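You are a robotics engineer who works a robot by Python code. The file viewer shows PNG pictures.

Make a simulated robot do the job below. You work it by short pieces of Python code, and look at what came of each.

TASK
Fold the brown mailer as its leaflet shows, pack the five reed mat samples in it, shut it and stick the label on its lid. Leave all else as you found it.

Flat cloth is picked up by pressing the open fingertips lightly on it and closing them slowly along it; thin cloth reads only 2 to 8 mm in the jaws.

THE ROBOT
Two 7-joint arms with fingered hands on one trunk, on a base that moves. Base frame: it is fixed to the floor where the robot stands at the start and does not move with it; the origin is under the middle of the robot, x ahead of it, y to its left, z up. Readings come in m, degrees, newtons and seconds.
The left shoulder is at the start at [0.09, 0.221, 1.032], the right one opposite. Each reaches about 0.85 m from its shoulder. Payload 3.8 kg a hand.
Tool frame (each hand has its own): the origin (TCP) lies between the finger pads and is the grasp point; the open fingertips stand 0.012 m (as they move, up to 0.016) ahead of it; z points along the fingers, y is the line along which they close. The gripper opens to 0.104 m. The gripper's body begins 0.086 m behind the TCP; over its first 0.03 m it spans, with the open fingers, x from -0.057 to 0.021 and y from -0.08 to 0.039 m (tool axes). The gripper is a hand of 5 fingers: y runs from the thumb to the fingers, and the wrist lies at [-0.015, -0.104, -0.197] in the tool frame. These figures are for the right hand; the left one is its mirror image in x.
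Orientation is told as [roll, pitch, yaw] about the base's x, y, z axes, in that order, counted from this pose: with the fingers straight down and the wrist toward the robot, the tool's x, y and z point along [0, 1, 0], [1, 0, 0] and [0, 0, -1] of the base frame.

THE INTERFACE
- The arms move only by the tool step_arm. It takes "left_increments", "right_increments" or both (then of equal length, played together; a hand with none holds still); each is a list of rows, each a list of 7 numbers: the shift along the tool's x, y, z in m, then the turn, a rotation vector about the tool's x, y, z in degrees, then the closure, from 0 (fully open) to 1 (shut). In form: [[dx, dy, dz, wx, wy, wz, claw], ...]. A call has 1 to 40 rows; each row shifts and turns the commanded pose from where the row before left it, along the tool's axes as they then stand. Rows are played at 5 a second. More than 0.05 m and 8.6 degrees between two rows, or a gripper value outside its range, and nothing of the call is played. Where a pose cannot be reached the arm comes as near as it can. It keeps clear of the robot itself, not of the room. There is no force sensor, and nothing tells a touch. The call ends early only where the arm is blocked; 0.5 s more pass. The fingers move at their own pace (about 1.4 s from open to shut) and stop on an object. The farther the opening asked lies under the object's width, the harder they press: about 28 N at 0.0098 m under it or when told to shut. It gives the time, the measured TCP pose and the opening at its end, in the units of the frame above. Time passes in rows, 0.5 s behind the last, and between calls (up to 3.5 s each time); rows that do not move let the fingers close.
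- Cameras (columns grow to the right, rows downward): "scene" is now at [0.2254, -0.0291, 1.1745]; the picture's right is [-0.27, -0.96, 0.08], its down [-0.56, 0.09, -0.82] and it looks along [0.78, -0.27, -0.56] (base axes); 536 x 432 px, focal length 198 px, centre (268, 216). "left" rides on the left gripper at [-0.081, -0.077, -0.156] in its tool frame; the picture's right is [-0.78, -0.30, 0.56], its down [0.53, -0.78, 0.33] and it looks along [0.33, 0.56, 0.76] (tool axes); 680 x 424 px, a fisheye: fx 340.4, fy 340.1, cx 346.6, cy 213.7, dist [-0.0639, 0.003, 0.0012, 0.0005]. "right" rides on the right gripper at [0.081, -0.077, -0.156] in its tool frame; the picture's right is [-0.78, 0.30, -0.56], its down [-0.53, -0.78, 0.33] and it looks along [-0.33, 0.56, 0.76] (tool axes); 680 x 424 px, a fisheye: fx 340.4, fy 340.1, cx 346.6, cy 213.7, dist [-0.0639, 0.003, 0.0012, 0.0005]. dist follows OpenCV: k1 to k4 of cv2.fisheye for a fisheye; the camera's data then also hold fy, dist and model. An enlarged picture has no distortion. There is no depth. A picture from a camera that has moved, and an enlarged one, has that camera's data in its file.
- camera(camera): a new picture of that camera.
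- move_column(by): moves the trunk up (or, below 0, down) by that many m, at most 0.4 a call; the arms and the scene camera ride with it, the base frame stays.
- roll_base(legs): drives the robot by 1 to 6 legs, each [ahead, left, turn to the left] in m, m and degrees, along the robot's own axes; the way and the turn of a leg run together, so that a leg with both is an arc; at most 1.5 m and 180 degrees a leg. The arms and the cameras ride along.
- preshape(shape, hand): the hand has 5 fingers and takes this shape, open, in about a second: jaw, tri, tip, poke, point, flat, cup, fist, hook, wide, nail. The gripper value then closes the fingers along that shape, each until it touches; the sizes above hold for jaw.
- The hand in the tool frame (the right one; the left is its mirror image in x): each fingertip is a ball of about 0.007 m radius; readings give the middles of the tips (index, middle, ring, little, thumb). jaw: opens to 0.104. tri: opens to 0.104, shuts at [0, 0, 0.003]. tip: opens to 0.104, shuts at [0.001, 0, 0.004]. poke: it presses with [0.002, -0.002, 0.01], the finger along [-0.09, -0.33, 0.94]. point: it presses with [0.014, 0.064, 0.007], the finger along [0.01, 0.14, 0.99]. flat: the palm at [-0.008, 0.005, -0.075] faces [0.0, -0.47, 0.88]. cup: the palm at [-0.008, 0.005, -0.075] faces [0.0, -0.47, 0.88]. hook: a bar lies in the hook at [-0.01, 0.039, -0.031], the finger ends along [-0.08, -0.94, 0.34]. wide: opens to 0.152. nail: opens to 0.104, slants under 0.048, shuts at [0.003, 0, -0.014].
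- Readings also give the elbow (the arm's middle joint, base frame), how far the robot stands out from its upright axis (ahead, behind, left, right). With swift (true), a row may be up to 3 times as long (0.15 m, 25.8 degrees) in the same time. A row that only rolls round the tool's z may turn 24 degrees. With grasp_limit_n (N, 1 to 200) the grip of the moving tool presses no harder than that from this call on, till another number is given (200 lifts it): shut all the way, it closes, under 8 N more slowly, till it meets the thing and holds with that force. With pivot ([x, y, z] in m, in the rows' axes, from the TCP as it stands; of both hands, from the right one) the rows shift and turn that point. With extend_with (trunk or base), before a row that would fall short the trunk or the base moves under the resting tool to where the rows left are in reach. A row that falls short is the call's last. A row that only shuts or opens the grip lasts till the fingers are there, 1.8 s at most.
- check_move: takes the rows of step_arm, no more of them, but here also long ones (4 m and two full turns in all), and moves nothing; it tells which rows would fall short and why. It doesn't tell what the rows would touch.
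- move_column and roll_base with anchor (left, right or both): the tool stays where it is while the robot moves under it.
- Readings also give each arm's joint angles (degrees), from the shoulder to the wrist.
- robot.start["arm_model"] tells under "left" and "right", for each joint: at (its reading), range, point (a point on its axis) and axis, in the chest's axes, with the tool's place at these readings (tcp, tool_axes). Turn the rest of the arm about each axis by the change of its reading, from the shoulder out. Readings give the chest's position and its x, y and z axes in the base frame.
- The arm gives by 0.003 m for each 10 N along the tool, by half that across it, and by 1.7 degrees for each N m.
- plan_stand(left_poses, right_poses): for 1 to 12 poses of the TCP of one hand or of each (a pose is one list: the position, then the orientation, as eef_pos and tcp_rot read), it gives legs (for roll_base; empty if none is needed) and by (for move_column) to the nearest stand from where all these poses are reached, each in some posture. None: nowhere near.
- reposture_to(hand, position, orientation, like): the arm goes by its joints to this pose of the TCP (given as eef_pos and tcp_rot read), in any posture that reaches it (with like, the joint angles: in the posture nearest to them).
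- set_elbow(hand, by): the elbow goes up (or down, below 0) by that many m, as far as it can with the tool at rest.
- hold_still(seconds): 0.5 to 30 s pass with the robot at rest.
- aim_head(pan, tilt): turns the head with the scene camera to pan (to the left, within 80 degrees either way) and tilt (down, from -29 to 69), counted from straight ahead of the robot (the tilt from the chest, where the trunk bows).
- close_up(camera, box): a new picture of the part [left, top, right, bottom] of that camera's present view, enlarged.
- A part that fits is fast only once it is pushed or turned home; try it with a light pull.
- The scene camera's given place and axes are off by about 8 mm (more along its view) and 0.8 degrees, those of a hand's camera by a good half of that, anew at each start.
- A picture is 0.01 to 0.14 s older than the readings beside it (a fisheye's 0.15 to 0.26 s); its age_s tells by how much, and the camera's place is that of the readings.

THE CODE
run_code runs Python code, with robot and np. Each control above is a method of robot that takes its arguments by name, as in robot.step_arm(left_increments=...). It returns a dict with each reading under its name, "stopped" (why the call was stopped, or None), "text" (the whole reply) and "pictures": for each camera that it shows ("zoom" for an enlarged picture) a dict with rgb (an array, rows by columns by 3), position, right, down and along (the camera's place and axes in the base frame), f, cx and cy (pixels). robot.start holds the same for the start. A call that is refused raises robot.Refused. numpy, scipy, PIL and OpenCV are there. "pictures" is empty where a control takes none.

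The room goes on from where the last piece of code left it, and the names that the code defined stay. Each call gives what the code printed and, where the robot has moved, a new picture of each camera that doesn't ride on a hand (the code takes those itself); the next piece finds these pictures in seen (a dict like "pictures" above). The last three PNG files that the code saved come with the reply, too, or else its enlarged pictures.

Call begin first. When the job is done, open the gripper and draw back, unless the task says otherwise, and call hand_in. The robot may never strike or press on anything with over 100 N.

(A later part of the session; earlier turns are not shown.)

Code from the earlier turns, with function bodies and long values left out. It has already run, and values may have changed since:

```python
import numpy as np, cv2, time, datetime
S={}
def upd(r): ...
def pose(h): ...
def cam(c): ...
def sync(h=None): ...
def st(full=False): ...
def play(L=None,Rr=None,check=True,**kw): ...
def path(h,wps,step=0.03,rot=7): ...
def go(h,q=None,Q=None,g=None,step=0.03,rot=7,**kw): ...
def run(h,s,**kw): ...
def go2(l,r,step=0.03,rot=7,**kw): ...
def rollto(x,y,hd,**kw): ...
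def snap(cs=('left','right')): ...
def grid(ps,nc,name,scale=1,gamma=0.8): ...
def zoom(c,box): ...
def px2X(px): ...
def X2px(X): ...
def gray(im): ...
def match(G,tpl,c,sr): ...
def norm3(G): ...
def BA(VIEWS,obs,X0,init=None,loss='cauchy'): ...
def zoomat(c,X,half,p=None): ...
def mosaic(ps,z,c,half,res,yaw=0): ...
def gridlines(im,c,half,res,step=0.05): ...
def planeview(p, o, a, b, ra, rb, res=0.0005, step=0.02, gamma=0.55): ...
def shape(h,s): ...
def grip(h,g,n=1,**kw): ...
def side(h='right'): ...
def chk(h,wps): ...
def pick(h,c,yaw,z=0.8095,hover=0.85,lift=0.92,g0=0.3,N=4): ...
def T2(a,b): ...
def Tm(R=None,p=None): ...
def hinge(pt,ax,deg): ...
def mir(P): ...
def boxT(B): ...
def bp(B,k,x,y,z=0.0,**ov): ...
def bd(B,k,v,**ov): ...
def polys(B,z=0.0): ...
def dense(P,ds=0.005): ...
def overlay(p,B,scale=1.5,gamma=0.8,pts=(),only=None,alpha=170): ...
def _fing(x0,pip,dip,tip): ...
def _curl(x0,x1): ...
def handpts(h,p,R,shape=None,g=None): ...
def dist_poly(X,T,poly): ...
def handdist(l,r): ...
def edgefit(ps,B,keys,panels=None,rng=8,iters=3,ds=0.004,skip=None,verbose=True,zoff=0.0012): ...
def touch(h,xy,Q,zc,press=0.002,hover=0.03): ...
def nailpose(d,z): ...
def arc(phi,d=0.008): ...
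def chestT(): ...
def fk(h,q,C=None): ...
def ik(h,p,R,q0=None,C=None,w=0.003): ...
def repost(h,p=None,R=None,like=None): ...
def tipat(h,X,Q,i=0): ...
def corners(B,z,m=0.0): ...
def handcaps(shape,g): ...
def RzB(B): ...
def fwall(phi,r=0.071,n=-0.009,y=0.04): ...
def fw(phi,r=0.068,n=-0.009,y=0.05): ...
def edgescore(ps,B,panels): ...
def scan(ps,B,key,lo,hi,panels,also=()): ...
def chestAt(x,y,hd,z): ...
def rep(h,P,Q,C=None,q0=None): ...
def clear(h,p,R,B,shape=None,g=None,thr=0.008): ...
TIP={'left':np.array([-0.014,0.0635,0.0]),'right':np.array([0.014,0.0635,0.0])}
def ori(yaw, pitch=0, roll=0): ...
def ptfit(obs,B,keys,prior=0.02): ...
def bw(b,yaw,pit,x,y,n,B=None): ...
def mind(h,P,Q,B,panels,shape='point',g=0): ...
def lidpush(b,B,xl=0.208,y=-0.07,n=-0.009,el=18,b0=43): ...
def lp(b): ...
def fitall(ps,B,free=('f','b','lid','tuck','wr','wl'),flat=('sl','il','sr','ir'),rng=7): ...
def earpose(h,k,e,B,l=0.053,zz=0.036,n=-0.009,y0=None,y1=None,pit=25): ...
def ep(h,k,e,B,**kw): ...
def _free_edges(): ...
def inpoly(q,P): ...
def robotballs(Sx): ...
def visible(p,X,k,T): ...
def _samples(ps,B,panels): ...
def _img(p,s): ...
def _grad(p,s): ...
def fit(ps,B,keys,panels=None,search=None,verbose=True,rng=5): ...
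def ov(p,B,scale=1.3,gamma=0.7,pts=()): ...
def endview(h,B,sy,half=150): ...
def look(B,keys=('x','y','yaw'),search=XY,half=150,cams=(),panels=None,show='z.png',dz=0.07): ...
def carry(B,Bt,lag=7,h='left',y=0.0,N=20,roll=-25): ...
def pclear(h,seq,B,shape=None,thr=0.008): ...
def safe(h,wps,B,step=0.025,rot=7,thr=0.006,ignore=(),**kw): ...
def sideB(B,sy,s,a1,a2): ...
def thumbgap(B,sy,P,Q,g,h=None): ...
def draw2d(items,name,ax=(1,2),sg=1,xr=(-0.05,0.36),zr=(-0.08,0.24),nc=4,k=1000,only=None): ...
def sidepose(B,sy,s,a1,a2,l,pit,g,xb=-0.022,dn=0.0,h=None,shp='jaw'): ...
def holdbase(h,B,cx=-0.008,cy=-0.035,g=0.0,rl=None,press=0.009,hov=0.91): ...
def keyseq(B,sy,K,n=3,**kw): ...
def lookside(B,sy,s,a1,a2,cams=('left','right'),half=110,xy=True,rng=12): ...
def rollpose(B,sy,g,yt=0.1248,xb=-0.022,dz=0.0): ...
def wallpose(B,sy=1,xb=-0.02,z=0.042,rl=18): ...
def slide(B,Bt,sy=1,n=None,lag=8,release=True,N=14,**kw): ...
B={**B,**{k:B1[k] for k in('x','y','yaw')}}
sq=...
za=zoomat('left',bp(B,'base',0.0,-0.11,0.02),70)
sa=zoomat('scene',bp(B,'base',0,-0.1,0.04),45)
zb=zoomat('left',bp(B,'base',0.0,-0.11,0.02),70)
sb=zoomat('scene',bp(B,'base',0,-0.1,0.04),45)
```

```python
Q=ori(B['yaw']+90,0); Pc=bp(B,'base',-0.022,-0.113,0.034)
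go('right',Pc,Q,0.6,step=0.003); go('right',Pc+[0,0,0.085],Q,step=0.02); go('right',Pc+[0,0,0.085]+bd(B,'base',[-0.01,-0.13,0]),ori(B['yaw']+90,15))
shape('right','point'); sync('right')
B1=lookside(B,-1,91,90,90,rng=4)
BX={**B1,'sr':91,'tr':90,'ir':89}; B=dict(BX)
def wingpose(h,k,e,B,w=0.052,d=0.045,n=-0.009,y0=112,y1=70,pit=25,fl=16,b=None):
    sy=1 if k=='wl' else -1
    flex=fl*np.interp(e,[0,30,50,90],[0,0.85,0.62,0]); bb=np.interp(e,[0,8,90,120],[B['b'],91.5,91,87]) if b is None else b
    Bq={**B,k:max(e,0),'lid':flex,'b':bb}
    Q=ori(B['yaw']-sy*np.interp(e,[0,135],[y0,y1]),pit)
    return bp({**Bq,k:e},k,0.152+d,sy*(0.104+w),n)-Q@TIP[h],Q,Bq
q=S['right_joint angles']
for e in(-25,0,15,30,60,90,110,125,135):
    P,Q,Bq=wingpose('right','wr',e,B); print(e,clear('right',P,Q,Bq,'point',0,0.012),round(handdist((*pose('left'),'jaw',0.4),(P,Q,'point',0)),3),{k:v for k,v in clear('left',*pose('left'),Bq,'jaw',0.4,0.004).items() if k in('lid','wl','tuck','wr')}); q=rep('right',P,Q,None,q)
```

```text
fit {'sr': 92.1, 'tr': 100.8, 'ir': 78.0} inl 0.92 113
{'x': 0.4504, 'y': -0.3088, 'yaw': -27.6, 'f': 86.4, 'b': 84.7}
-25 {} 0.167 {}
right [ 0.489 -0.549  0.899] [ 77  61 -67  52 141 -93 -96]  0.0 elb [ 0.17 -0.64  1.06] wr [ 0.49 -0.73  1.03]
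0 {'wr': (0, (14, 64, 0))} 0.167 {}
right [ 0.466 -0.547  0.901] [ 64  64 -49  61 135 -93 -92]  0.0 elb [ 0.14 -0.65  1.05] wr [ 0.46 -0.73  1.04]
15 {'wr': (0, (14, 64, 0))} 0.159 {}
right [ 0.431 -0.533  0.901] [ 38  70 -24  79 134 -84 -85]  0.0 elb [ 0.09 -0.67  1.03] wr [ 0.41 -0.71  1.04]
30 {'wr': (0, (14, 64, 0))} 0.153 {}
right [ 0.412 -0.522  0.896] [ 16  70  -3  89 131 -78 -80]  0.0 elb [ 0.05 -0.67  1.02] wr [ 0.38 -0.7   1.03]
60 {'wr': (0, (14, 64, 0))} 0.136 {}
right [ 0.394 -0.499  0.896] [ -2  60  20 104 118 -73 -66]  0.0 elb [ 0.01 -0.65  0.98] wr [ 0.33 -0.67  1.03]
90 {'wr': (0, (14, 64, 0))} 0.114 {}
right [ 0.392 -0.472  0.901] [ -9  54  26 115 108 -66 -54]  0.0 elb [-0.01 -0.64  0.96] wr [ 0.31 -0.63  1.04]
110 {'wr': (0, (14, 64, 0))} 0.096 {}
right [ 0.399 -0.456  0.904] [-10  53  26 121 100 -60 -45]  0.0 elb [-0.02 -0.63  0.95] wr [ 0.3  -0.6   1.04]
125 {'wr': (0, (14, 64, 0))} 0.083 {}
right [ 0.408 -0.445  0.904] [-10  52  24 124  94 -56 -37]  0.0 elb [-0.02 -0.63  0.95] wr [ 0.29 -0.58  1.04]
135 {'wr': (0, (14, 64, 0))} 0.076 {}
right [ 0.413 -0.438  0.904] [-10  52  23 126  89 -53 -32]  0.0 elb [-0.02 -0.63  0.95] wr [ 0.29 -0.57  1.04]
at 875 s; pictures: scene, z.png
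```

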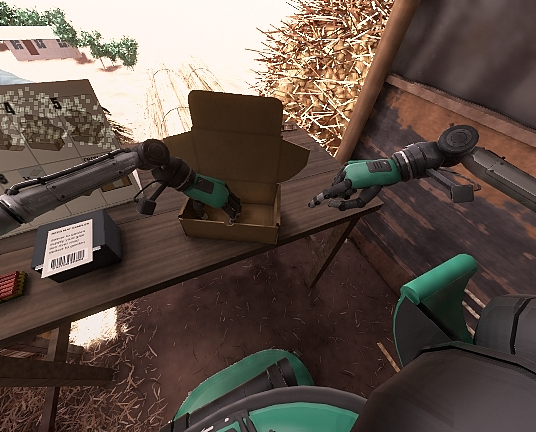

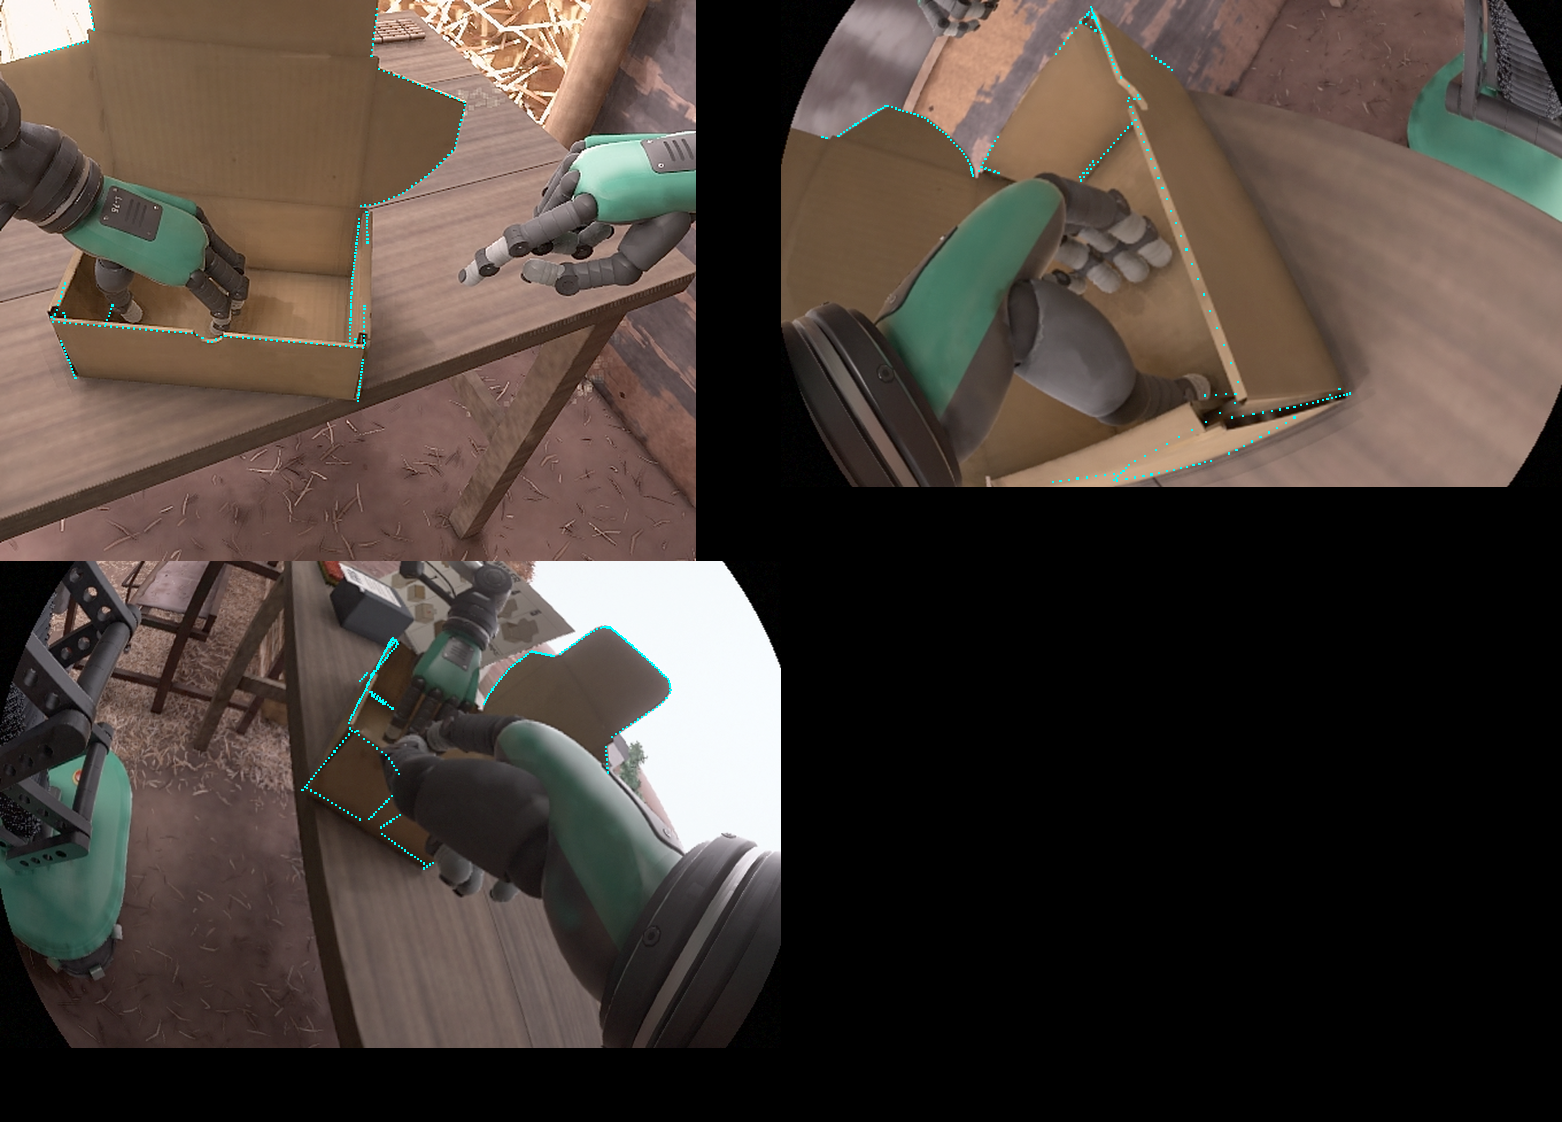

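```python
kww=dict(y0=106)
def wp(h,k,e,B,**kw): return wingpose(h,k,e,B,**kw)[:2]+(0.0,)
def lookwing(B,k,e,lid=0,b=None,cams=('left','right'),half=130):
    Bq={**B,k:e,'lid':lid,'b':b or B['b']}
    return look(Bq,keys=('x','y','yaw','f','b','lid','tuck','wl','wr'),search={k:(-20,20),'lid':(-12,12),'b':(-5,5)},half=half,cams=cams,dz=0.11)
P,Q,_=wingpose('right','wr',-24,B,**kww)
safe('right',[(P+bd(B,'base',[-0.05,-0.055,0]),ori(B['yaw']+100,22)),(P+bd(B,'base',[0.002,-0.045,0]),Q),(P,Q)],B,thr=0.005)
sync('right'); go('right',P,Q)
run('right',[wp('right','wr',e,B,**kww) for e in [-16,-8,-2,2,5,8,12,16,20,25,30,35,40,45]])
B1=lookwing(B,'wr',45,11,91); st()
```

```text
clear {'wr': (11, (14, 65, -14), 8)}
fit {'x': 0.4506, 'y': -0.3083, 'yaw': -27.3, 'f': 86.3, 'b': 93.3, 'lid': 0.7, 'tuck': 1.3, 'wl': -3.5, 'wr': 49.7} inl 0.92 836
left: p=[ 0.4673 -0.265   0.8151] rpy=[   9.5   -0.7 -117.8] w=0.0617 jaw elb=[0.297 0.095 1.049] q=[85.8, 15.4, -87.1, 71.5, 109.9, -61.4, -74.3] err=[ 0.6 -2.3  8.6]mm 0.9deg
right: p=[ 0.395  -0.5125  0.8969] rpy=[  0.1 -24.8  66.5] w=0.0958 point elb=[ 0.02  -0.69   1.111] q=[93.9, 94.5, -98.1, 101.5, 152.8, -56.8, -88.5] err=[-2.4 -1.8  2.1]mm 0.2deg
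base [-0.0454 -0.1743 -0.3   ] chest [-0.0258 -0.1751  1.124 ] t 881.4
at 881 s; pictures: scene, z.png
```

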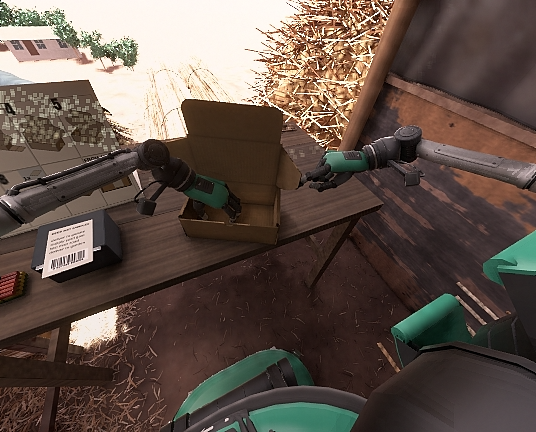

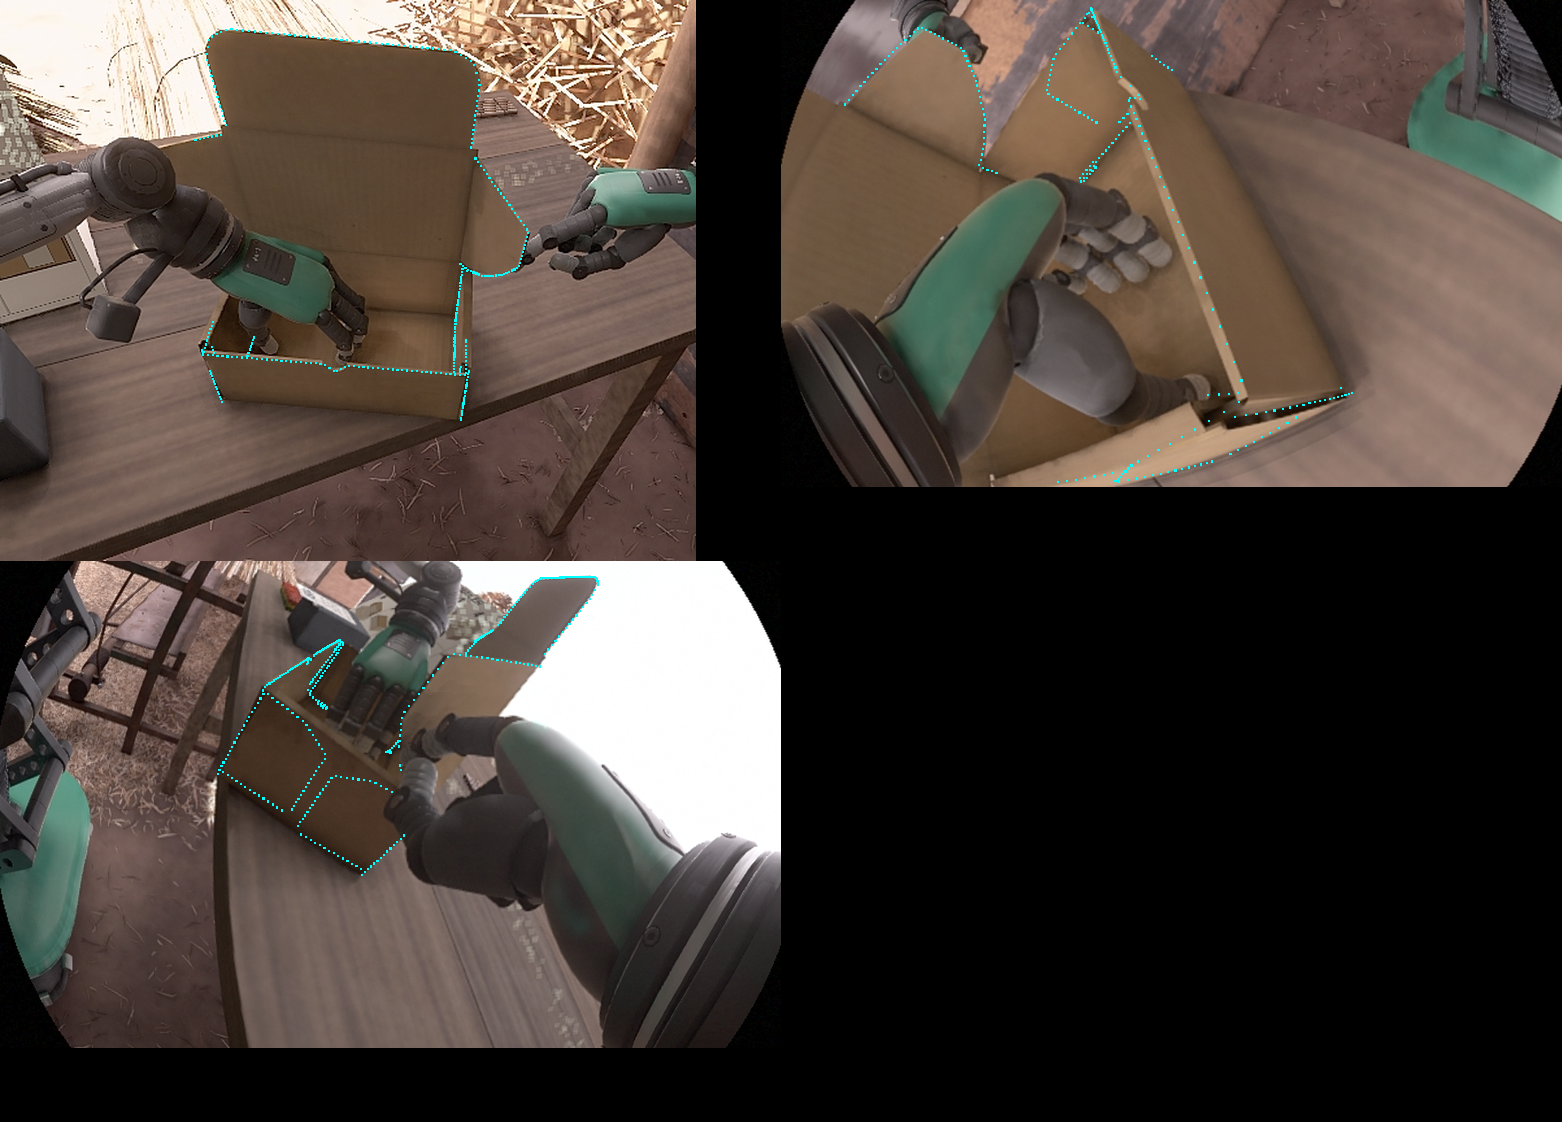

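```python
B={**B,**{k:B1[k] for k in('x','y','yaw','f','wl')}}
kww=dict(y0=106,fl=0,d=0.052,w=0.05); sync('right')
run('right',[wp('right','wr',e,B,**kww) for e in [50,53,58,64,70,76,82,88,94,100,106,112,116,118]])
B1=lookwing(B,'wr',118,0,88)
run('right',[wp('right','wr',e,B,b=B1['b'],**kww) for e in np.arange(112,55,-7)])
B2=lookwing(B,'wr',85,0,B1['b']); st()
```

```text
fit {'x': 0.4514, 'y': -0.3083, 'yaw': -27.5, 'f': 86.5, 'b': 90.9, 'lid': -2.4, 'tuck': -1.6, 'wl': -4.4, 'wr': 120.7} inl 0.94 858
fit {'x': 0.451, 'y': -0.3089, 'yaw': -27.1, 'f': 85.9, 'b': 90.9, 'lid': -3.7, 'tuck': 1.2, 'wl': -2.6, 'wr': 76.7} inl 0.9 829
left: p=[ 0.4673 -0.265   0.8151] rpy=[   9.5   -0.7 -117.8] w=0.0617 jaw elb=[0.297 0.095 1.049] q=[85.8, 15.5, -87.2, 71.5, 109.9, -61.4, -74.3] err=[ 0.6 -2.3  8.6]mm 0.9deg
right: p=[ 0.4024 -0.5011  0.9072] rpy=[  0.2 -25.4  63.7] w=0.0958 point elb=[ 0.018 -0.688  1.113] q=[92.8, 95.1, -95.6, 104.0, 152.3, -53.2, -84.9] err=[ 1.1  3.1 -1.3]mm 0.4deg
base [-0.0454 -0.1743 -0.3   ] chest [-0.0257 -0.1749  1.124 ] t 886.8
at 887 s; pictures: scene, z.png
```

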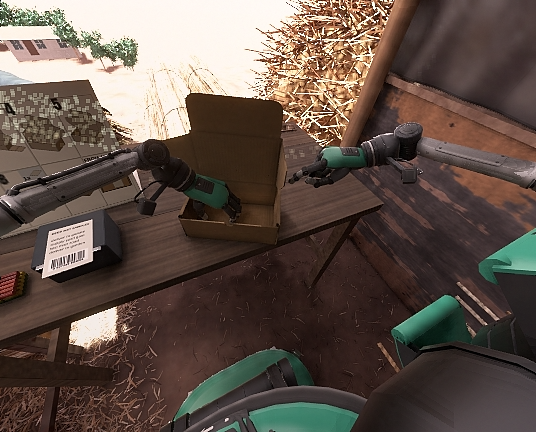

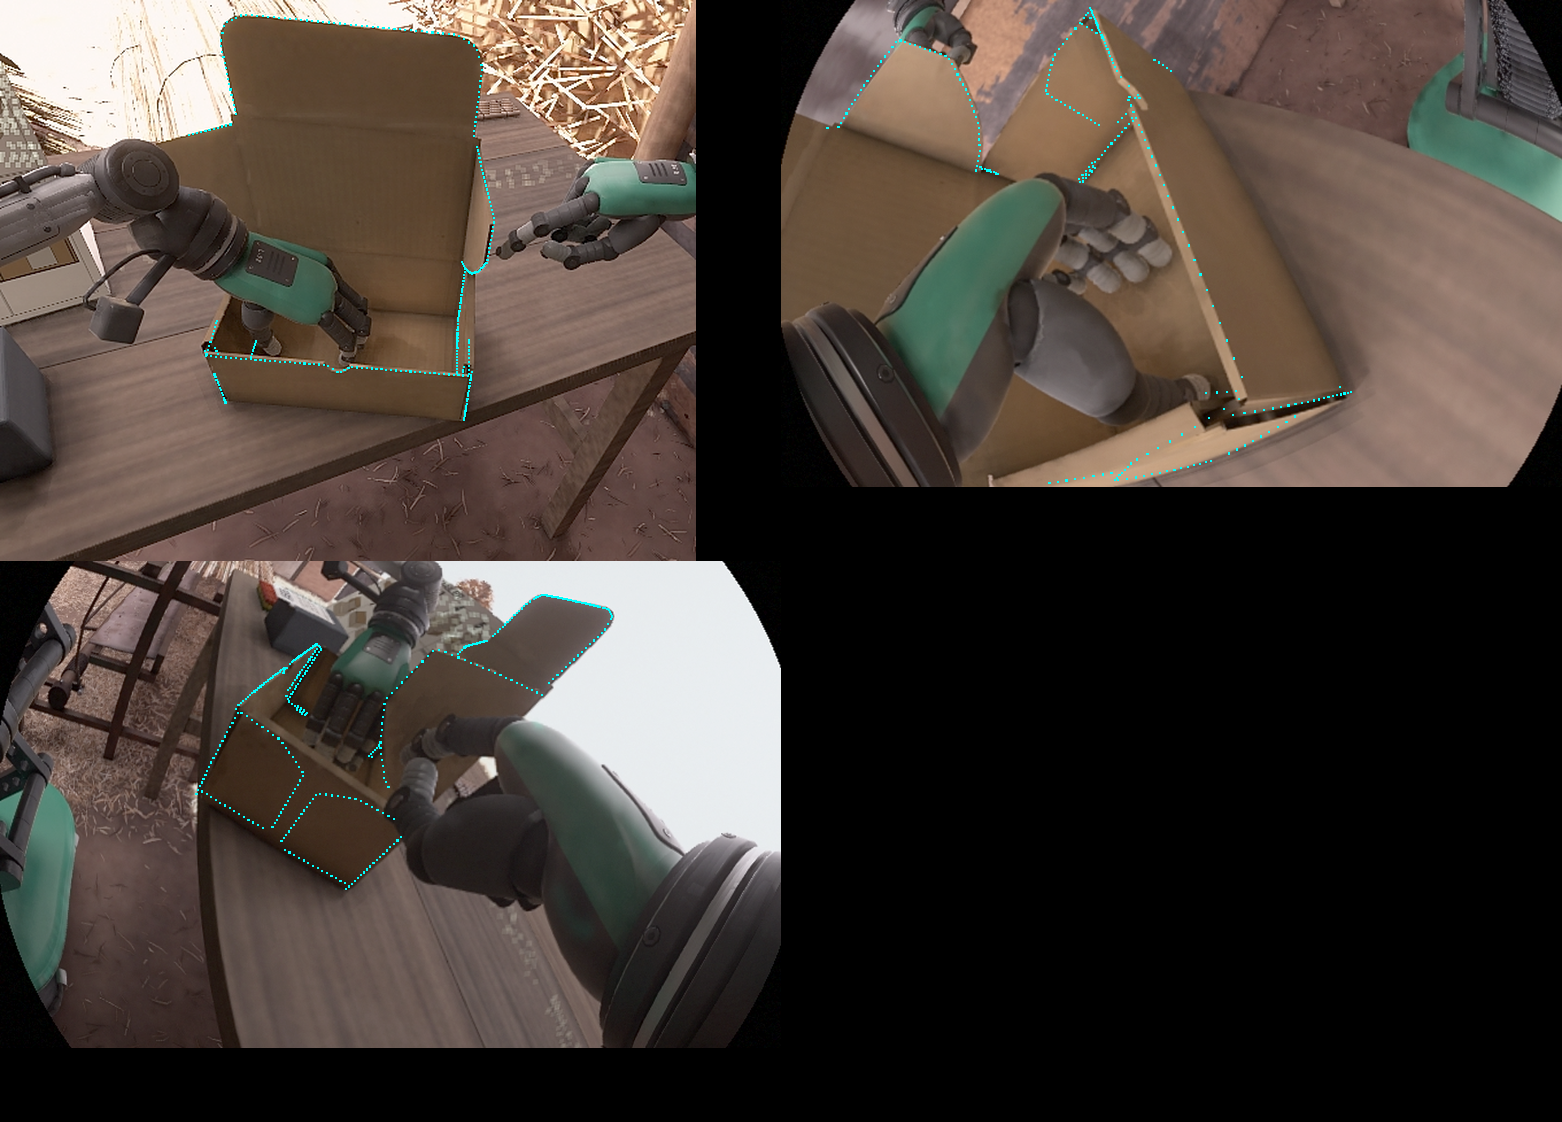

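```python
B={**B,'b':90.5}
run('right',[wp('right','wr',e,B,**kww) for e in [70,78,86,94,102,110,116,121,125,128,129,129]])
B1=lookwing(B,'wr',131,-2,89)
run('right',[wp('right','wr',e,B,b=B1['b'],**kww) for e in np.arange(123,62,-7)])
B2=lookwing(B,'wr',87,-2,B1['b']); st()
```

```text
fit {'x': 0.4513, 'y': -0.3083, 'yaw': -27.5, 'f': 86.2, 'b': 86.3, 'lid': -1.3, 'tuck': 0.1, 'wl': -2.4, 'wr': 126.9} inl 0.95 870
fit {'x': 0.4513, 'y': -0.3089, 'yaw': -27.4, 'f': 85.5, 'b': 85.2, 'lid': -1.9, 'tuck': 0.3, 'wl': -1.6, 'wr': 87.9} inl 0.93 877
left: p=[ 0.4673 -0.265   0.8151] rpy=[   9.6   -0.7 -117.8] w=0.0618 jaw elb=[0.297 0.095 1.049] q=[85.8, 15.4, -87.2, 71.5, 109.9, -61.4, -74.3] err=[ 0.6 -2.3  8.6]mm 1.0deg
right: p=[ 0.4063 -0.497   0.9125] rpy=[  0.  -25.1  60.6] w=0.0962 point elb=[ 0.012 -0.69   1.115] q=[90.8, 96.1, -93.0, 106.5, 151.0, -49.5, -81.6] err=[0.  2.1 0.8]mm 0.3deg
base [-0.0454 -0.1743 -0.3   ] chest [-0.0258 -0.1749  1.124 ] t 891.7
at 892 s; pictures: scene, z.png
```

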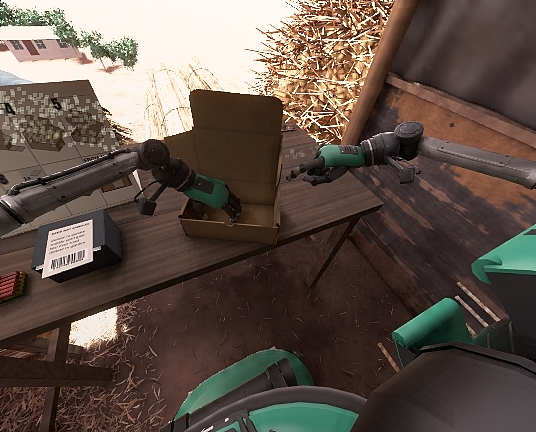

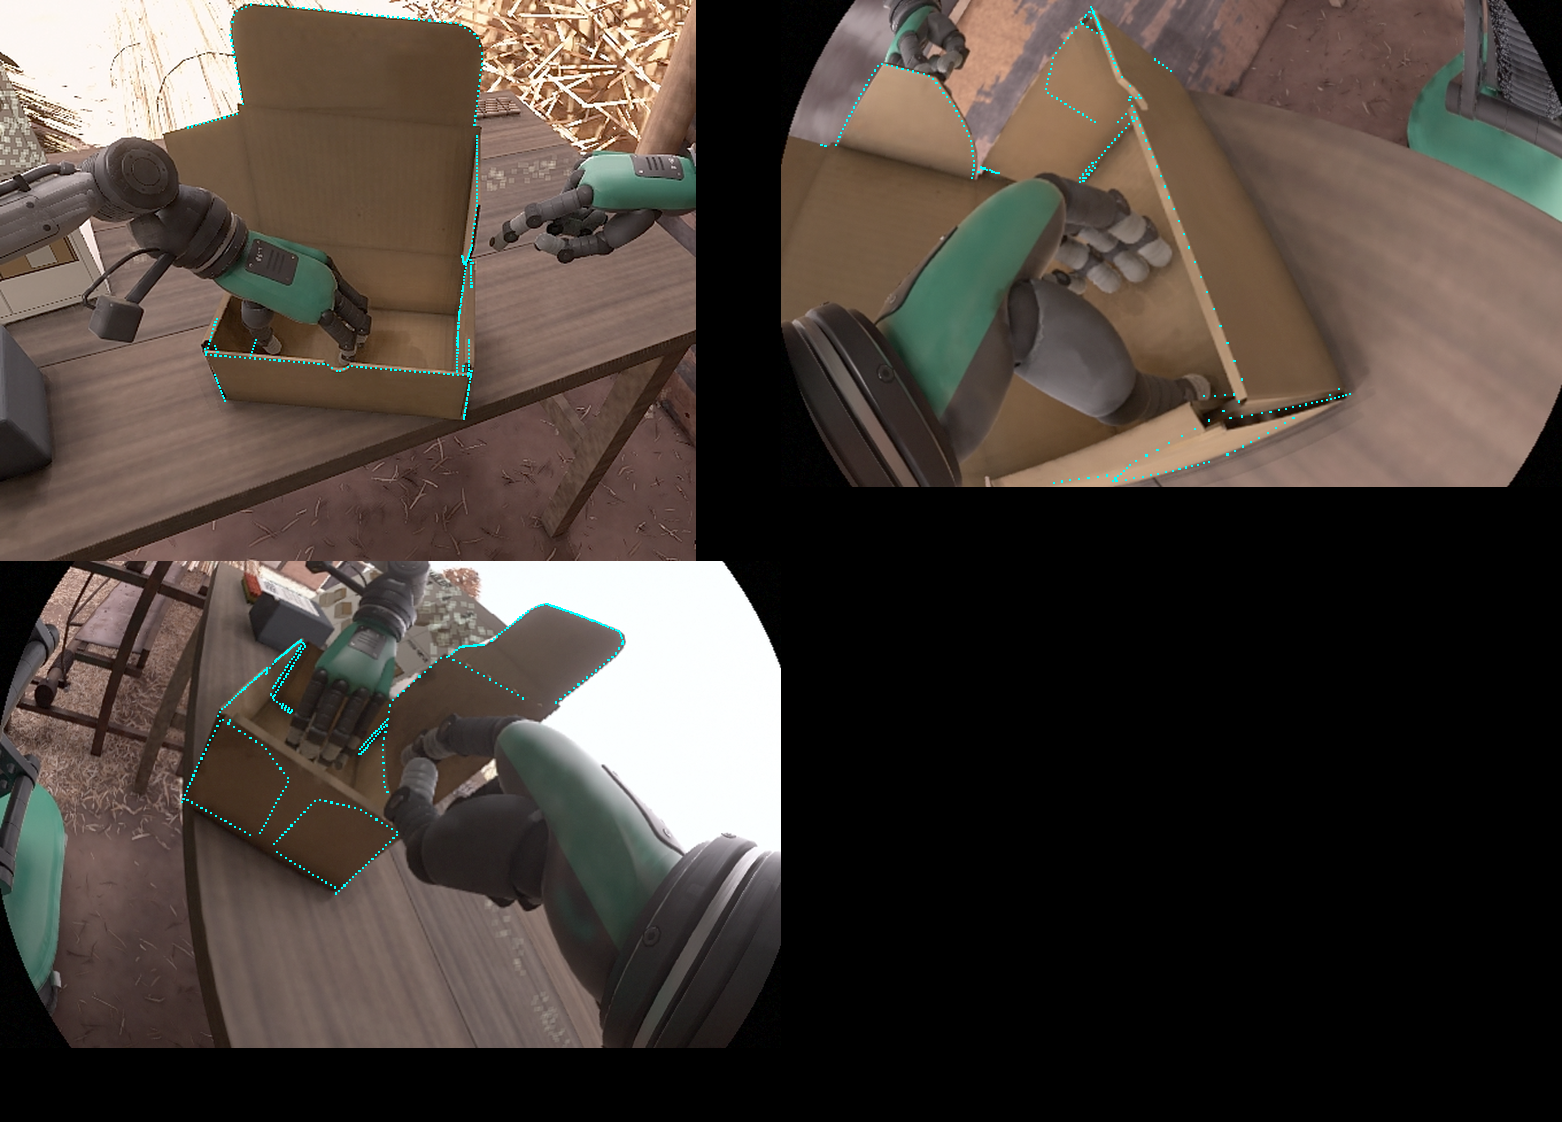

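```python
BX=dict(B2); B=dict(BX)
safe('right',[(pose('right')[0]+bd(B,'base',[0,-0.06,0.01]),None),([0.40,-0.66,0.95],ori(70,15))],B)
sync('left'); go('left',pose('left')[0]+[0,0,0.012],step=0.004); go('left',pose('left')[0]+[0,0,0.095],step=0.025)
Bt={**B,'x':0.47,'y':-0.36,'yaw':18}
slide(B,Bt,N=20,lag=9)
BX=look(Bt,keys=('x','y','yaw','f','b','lid','wl','wr'),search={'x':(-0.02,0.02),'y':(-0.02,0.02),'yaw':(-8,8)},half=150,cams=('left','right'),dz=0.1); st()
```

```text
clear {}
clear {}
clear {}
w 0.003
room {}
fit {'x': 0.495, 'y': -0.3407, 'yaw': 33.6, 'f': 84.7, 'b': 86.0, 'lid': -1.8, 'wl': -2.6, 'wr': 86.5} inl 0.96 801
left: p=[ 0.4148 -0.2586  0.9223] rpy=[ 17.7  -0.2 -72.1] w=0.0402 jaw elb=[0.286 0.15  1.106] q=[95.1, 27.2, -87.7, 112.9, 60.5, -59.6, 14.7] err=[-1.4  0.6  3.8]mm 0.4deg
right: p=[ 0.3997 -0.6576  0.9489] rpy=[  0.1 -15.3  69.8] w=0.0962 point elb=[ 0.056 -0.687  1.122] q=[89.2, 87.0, -81.3, 71.1, 142.4, -85.9, -88.9] err=[-0.3  2.4 -1.1]mm 0.4deg
base [-0.0454 -0.1743 -0.3   ] chest [-0.027  -0.1739  1.1328] t 909.5
at 909 s; pictures: scene, z.png
```

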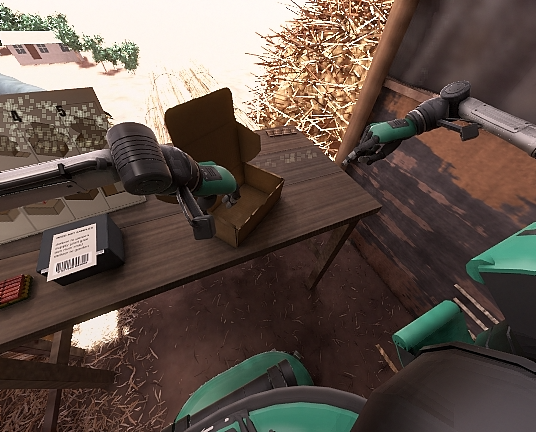

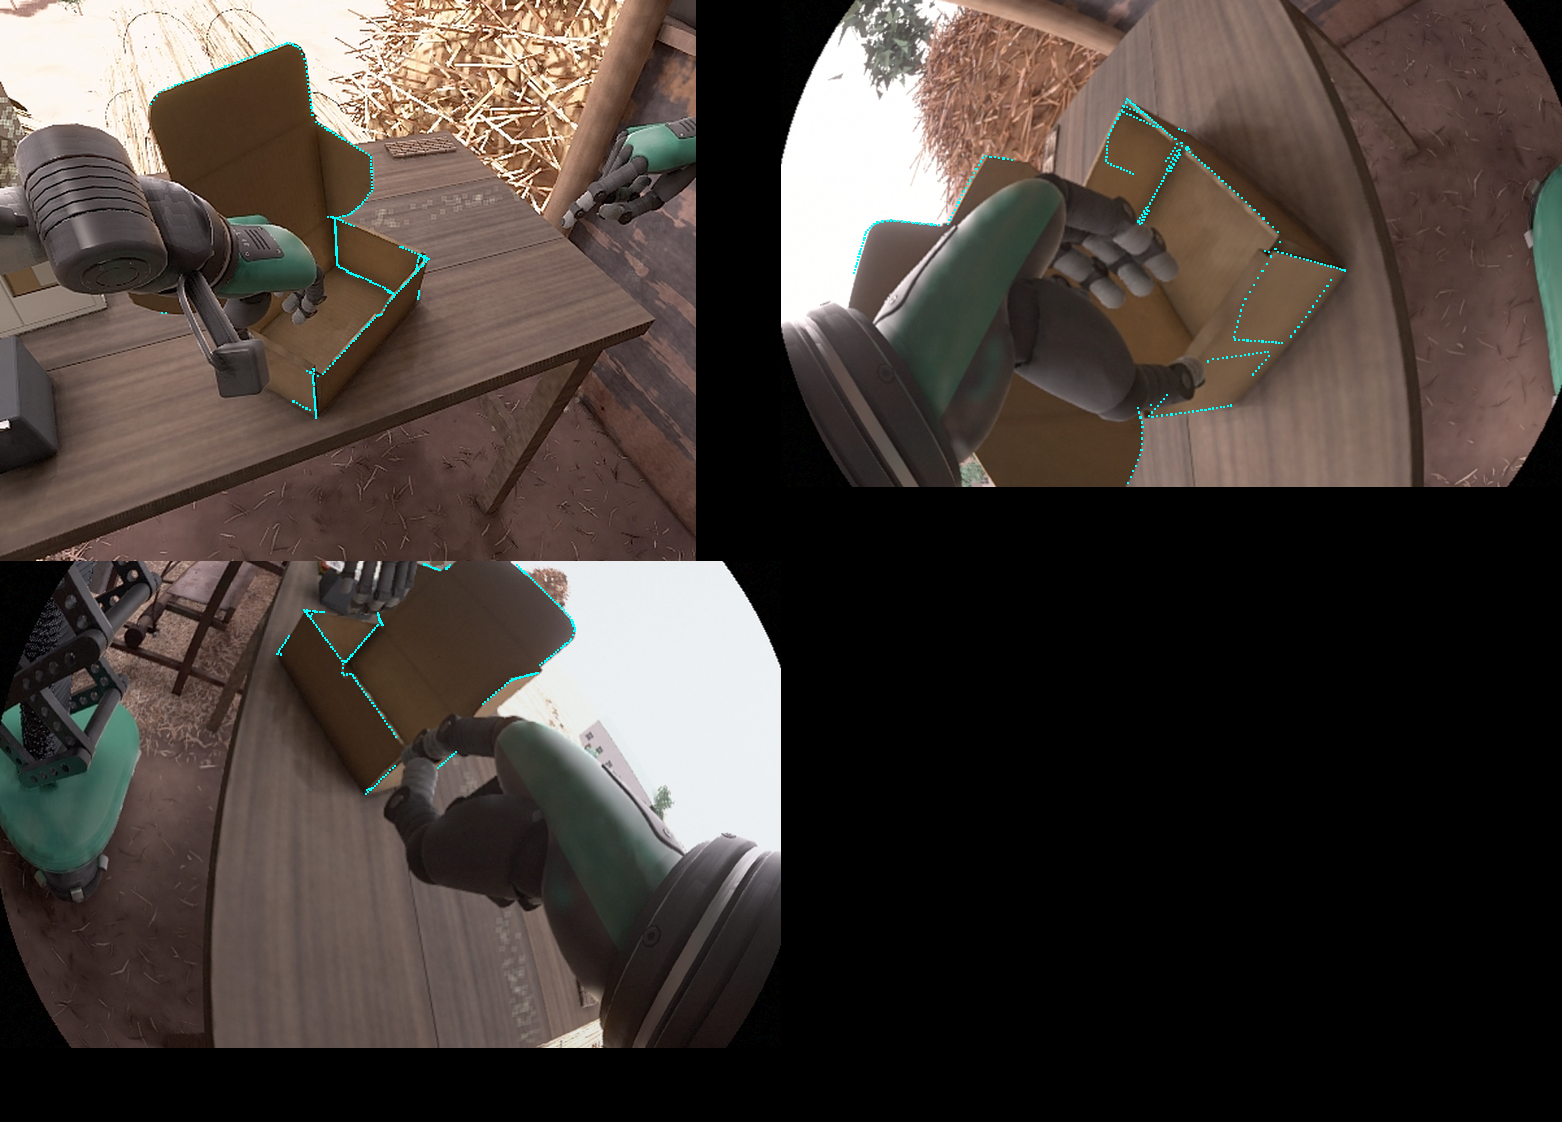

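```python
B=dict(BX)
for cx,cy,rl,dy in((-0.02,-0.03,-18,90),(-0.02,-0.02,-15,70),(-0.01,-0.04,-10,55),(0.0,-0.04,0,30),(0.0,-0.04,0,0)):
    Q=ori(B['yaw']+dy,0,rl); P=bp(B,'base',cx,cy); P[2]=0.8135
    print(cx,cy,rl,dy,clear('right',P,Q,B,'jaw',0.4,0.02)); rep('right',P,Q,None,S['right_joint angles'])
    print([round(handdist((*wingpose('left','wl',e,B,**kww)[:2],'point',0),(P,Q,'jaw',0.4)),3) for e in(90,135)])
q=S['left_joint angles']
for e in(-24,0,30,60,90,110,135):
    P,Q,Bq=wingpose('left','wl',e,B,**kww); print(e,clear('left',P,Q,Bq,'point',0,0.015)); q=rep('left',P,Q,None,q)
```

```text
-0.02 -0.03 -18 90 {'base': (-2, (6, 38, 3)), 'f': (10, (8, 17, -85)), 'wr': (20, (-15, -62, -135)), 'table': (1, (6, 38, 3))}
right [ 0.495 -0.377  0.814] [  79   50  -80   76  120  -74 -113]  0.0 elb [ 0.21 -0.6   1.06] wr [ 0.51 -0.49  1.01]
[np.float64(0.099), np.float64(0.071)]
-0.02 -0.02 -15 70 {'base': (-1, (6, 38, 3)), 'f': (12, (2, -27, -82)), 'table': (2, (6, 38, 3))}
right [ 0.489 -0.368  0.814] [ 80  56 -83  88 116 -60 -90]  0.0 elb [ 0.19 -0.62  1.07] wr [ 0.48 -0.48  1.01]
[np.float64(0.095), np.float64(0.066)]
-0.01 -0.04 -10 55 {'base': (-1, (6, 38, 3)), 'b': (20, (-43, 37, -16)), 'wr': (20, (-44, -45, -112)), 'table': (2, (6, 38, 3))}
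right [ 0.509 -0.38   0.814] [ 82  55 -85  85 113 -56 -75]  0.0 elb [ 0.19 -0.62  1.07] wr [ 0.49 -0.48  1.01]
[np.float64(0.107), np.float64(0.082)]
0.0 -0.04 0 30 {'base': (0, (-11, 38, 4)), 'b': (8, (-44, 39, -49)), 'lid': (14, (-45, 34, -66)), 'wr': (13, (-44, -17, -100)), 'table': (3, (-11, 38, 4))}
right [ 0.517 -0.374  0.814] [ 85  55 -89  86 107 -49 -43]  0.0 elb [ 0.2  -0.62  1.08] wr [ 0.48 -0.47  1.01]
[np.float64(0.117), np.float64(0.083)]
0.0 -0.04 0 0 {'base': (0, (-11, 38, 4)), 'b': (12, (-10, 51, -36)), 'wr': (12, (-44, 28, -80)), 'ebr': (19, (-44, 28, -80)), 'sr': (18, (-44, 28, -80)), 'tr': (12, (-44, 28, -80)), 'ir': (12, (-44, 28, -80)), 'table': (3, (-11, 38, 4))}
right [ 0.517 -0.374  0.814] [ 76  59 -79 100  71 -46   9]  0.0 elb [ 0.17 -0.63  1.06] wr [ 0.44 -0.44  1.01]
[np.float64(0.086), np.float64(0.081)]
-24 {}
left [ 0.499 -0.101  0.907] [ 59  49 -51  97 107 -50 -48]  0.0 elb [0.19 0.25 1.01] wr [0.46 0.07 1.04]
0 {'wl': (0, (-14, 65, -14))}
left [ 0.479 -0.105  0.908] [ 56  51 -50 103 105 -48 -45]  0.0 elb [0.17 0.26 1.  ] wr [0.44 0.07 1.04]
30 {'wl': (0, (-14, 64, 0))}
left [ 0.44  -0.129  0.909] [ 52  56 -51 118  86 -39 -21]  0.0 elb [0.15 0.28 1.01] wr [0.38 0.04 1.04]
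60 {'wl': (0, (-14, 64, 0))}
left [ 0.422 -0.156  0.908] [ 46  52 -48 126  60 -41   4]  0.0 elb [0.15 0.26 0.98] wr [0.34 0.   1.04]
90 {'wl': (0, (-14, 64, 0))}
left [ 0.419 -0.185  0.908] [ 43  43 -48 129  39 -50  20]  0.0 elb [0.15 0.23 0.95] wr [ 0.31 -0.04  1.04]
110 {'wl': (0, (-14, 64, 0))}
left [ 0.429 -0.199  0.911] [ 43  38 -48 128  29 -56  26]  0.0 elb [0.16 0.21 0.93] wr [ 0.31 -0.07  1.05]
135 {'wl': (0, (-14, 64, 0))}
left [ 0.444 -0.214  0.911] [ 43  31 -50 125  19 -62  32]  0.0 elb [0.18 0.18 0.92] wr [ 0.31 -0.1   1.05]
at 909 s; pictures: none, as the robot has not moved
```

```python
shape('right','jaw'); sync()
Q=ori(B['yaw']+70,0,-15); P=bp(B,'base',-0.018,-0.02)
safe('left',[(pose('left')[0]+bd(B,'base',[-0.01,0.13,0.0]),ori(B['yaw']-90,15))],B); shape('left','point'); sync('left')
safe('right',[(P*[1,1,0]+[-0.04,-0.08,0.925],Q,0.4),([P[0],P[1],0.915],Q)],B); sync('right')
safe('right',[([P[0],P[1],0.827],Q)],B,step=0.02,thr=0.004); sync('right'); go('right',[P[0],P[1],0.8085],Q,step=0.005); print('hold',pose('right')[0])
P,Q,_=wingpose('left','wl',-22,B,**kww)
safe('left',[(P+bd(B,'base',[-0.05,0.05,0]),ori(B['yaw']-100,22)),(P+bd(B,'base',[0.002,0.04,0]),Q),(P,Q)],B,thr=0.005)
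sync('left'); go('left',P,Q)
run('left',[wp('left','wl',e,B,**kww) for e in [-14,-8,-2,2,5,8,12,18,24,30,36,42,48,54,60]])
B1=lookwing(B,'wl',58,0,92); st()
```

```text
clear {}
clear {}
clear {}
hold [ 0.4891 -0.3658  0.8161]
clear {'wl': (7, (-14, 64, -7), 6)}
fit {'x': 0.4934, 'y': -0.3431, 'yaw': 35.3, 'f': 86.1, 'b': 90.9, 'lid': 2.1, 'tuck': -0.8, 'wl': 59.2, 'wr': 85.6} inl 0.93 767
left: p=[ 0.4189 -0.1552  0.9109] rpy=[ -0.1 -25.  -55.9] w=0.0002 point elb=[0.175 0.287 1.08 ] q=[83.0, 61.1, -88.1, 126.3, 54.7, -24.6, 24.6] err=[-3.4  0.5  2.6]mm 0.4deg
right: p=[ 0.4884 -0.3667  0.8155] rpy=[-15.1  -0.8 104. ] w=0.0597 jaw elb=[ 0.192 -0.624  1.077] q=[83.5, 56.0, -87.7, 87.1, 119.5, -58.5, -92.0] err=[-2.8  0.6  7. ]mm 0.9deg
base [-0.0454 -0.1743 -0.3   ] chest [-0.0295 -0.1739  1.134 ] t 928.6
at 929 s; pictures: scene, z.png
```

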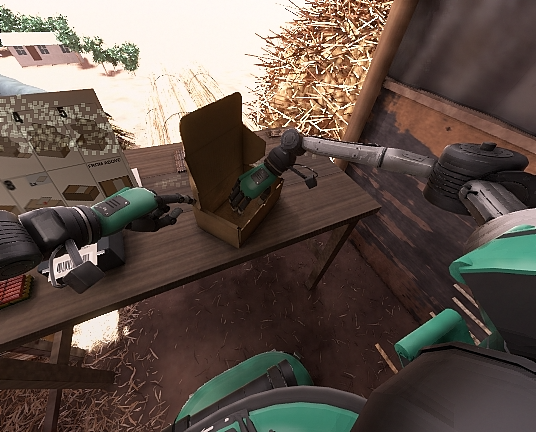

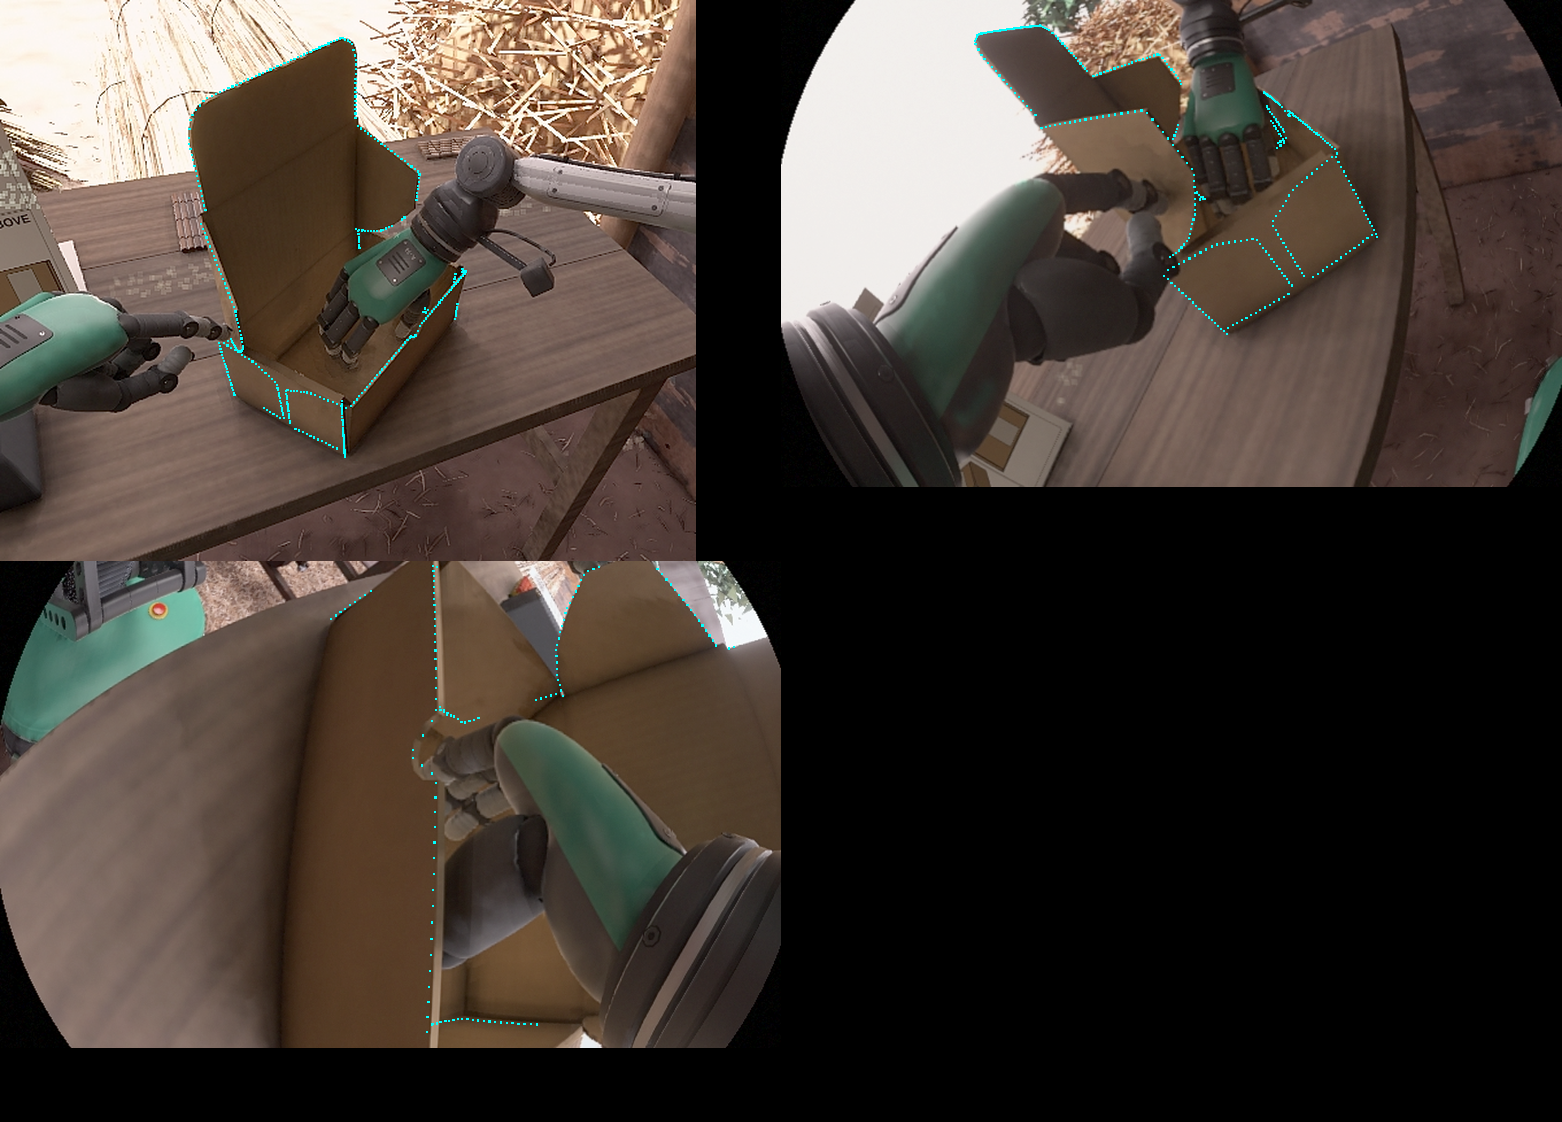

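```python
B={**B,**{k:B1[k] for k in('x','y','yaw','f','wr')}}; sync('left')
run('left',[wp('left','wl',e,B,**kww) for e in [62,66,72,78,84,90,96,102,108,113,116,116]])
B1=lookwing(B,'wl',116,0,88)
run('left',[wp('left','wl',e,B,b=B1['b'],**kww) for e in np.arange(110,55,-7)])
B2=lookwing(B,'wl',78,0,B1['b']); st()
```

```text
fit {'x': 0.4923, 'y': -0.3421, 'yaw': 35.3, 'f': 87.1, 'b': 88.2, 'lid': 0.9, 'tuck': -2.0, 'wl': 124.5, 'wr': 84.9} inl 0.95 793
fit {'x': 0.4929, 'y': -0.3413, 'yaw': 35.2, 'f': 85.5, 'b': 88.3, 'lid': -1.0, 'tuck': -0.4, 'wl': 82.1, 'wr': 84.9} inl 0.95 834
left: p=[ 0.4224 -0.1575  0.9092] rpy=[  0.4 -25.3 -54.9] w=0.0002 point elb=[0.179 0.283 1.075] q=[81.6, 60.2, -86.5, 126.6, 50.3, -26.3, 28.3] err=[ 1.9 -0.2 -1.1]mm 0.6deg
right: p=[ 0.4889 -0.3658  0.8155] rpy=[-15.1  -0.9 103.8] w=0.0624 jaw elb=[ 0.193 -0.624  1.076] q=[83.6, 56.1, -87.7, 87.3, 119.4, -58.2, -91.6] err=[-2.2  1.6  7. ]mm 0.9deg
base [-0.0455 -0.1742 -0.3   ] chest [-0.0276 -0.1751  1.1315] t 934.1
at 934 s; pictures: scene, z.png
```

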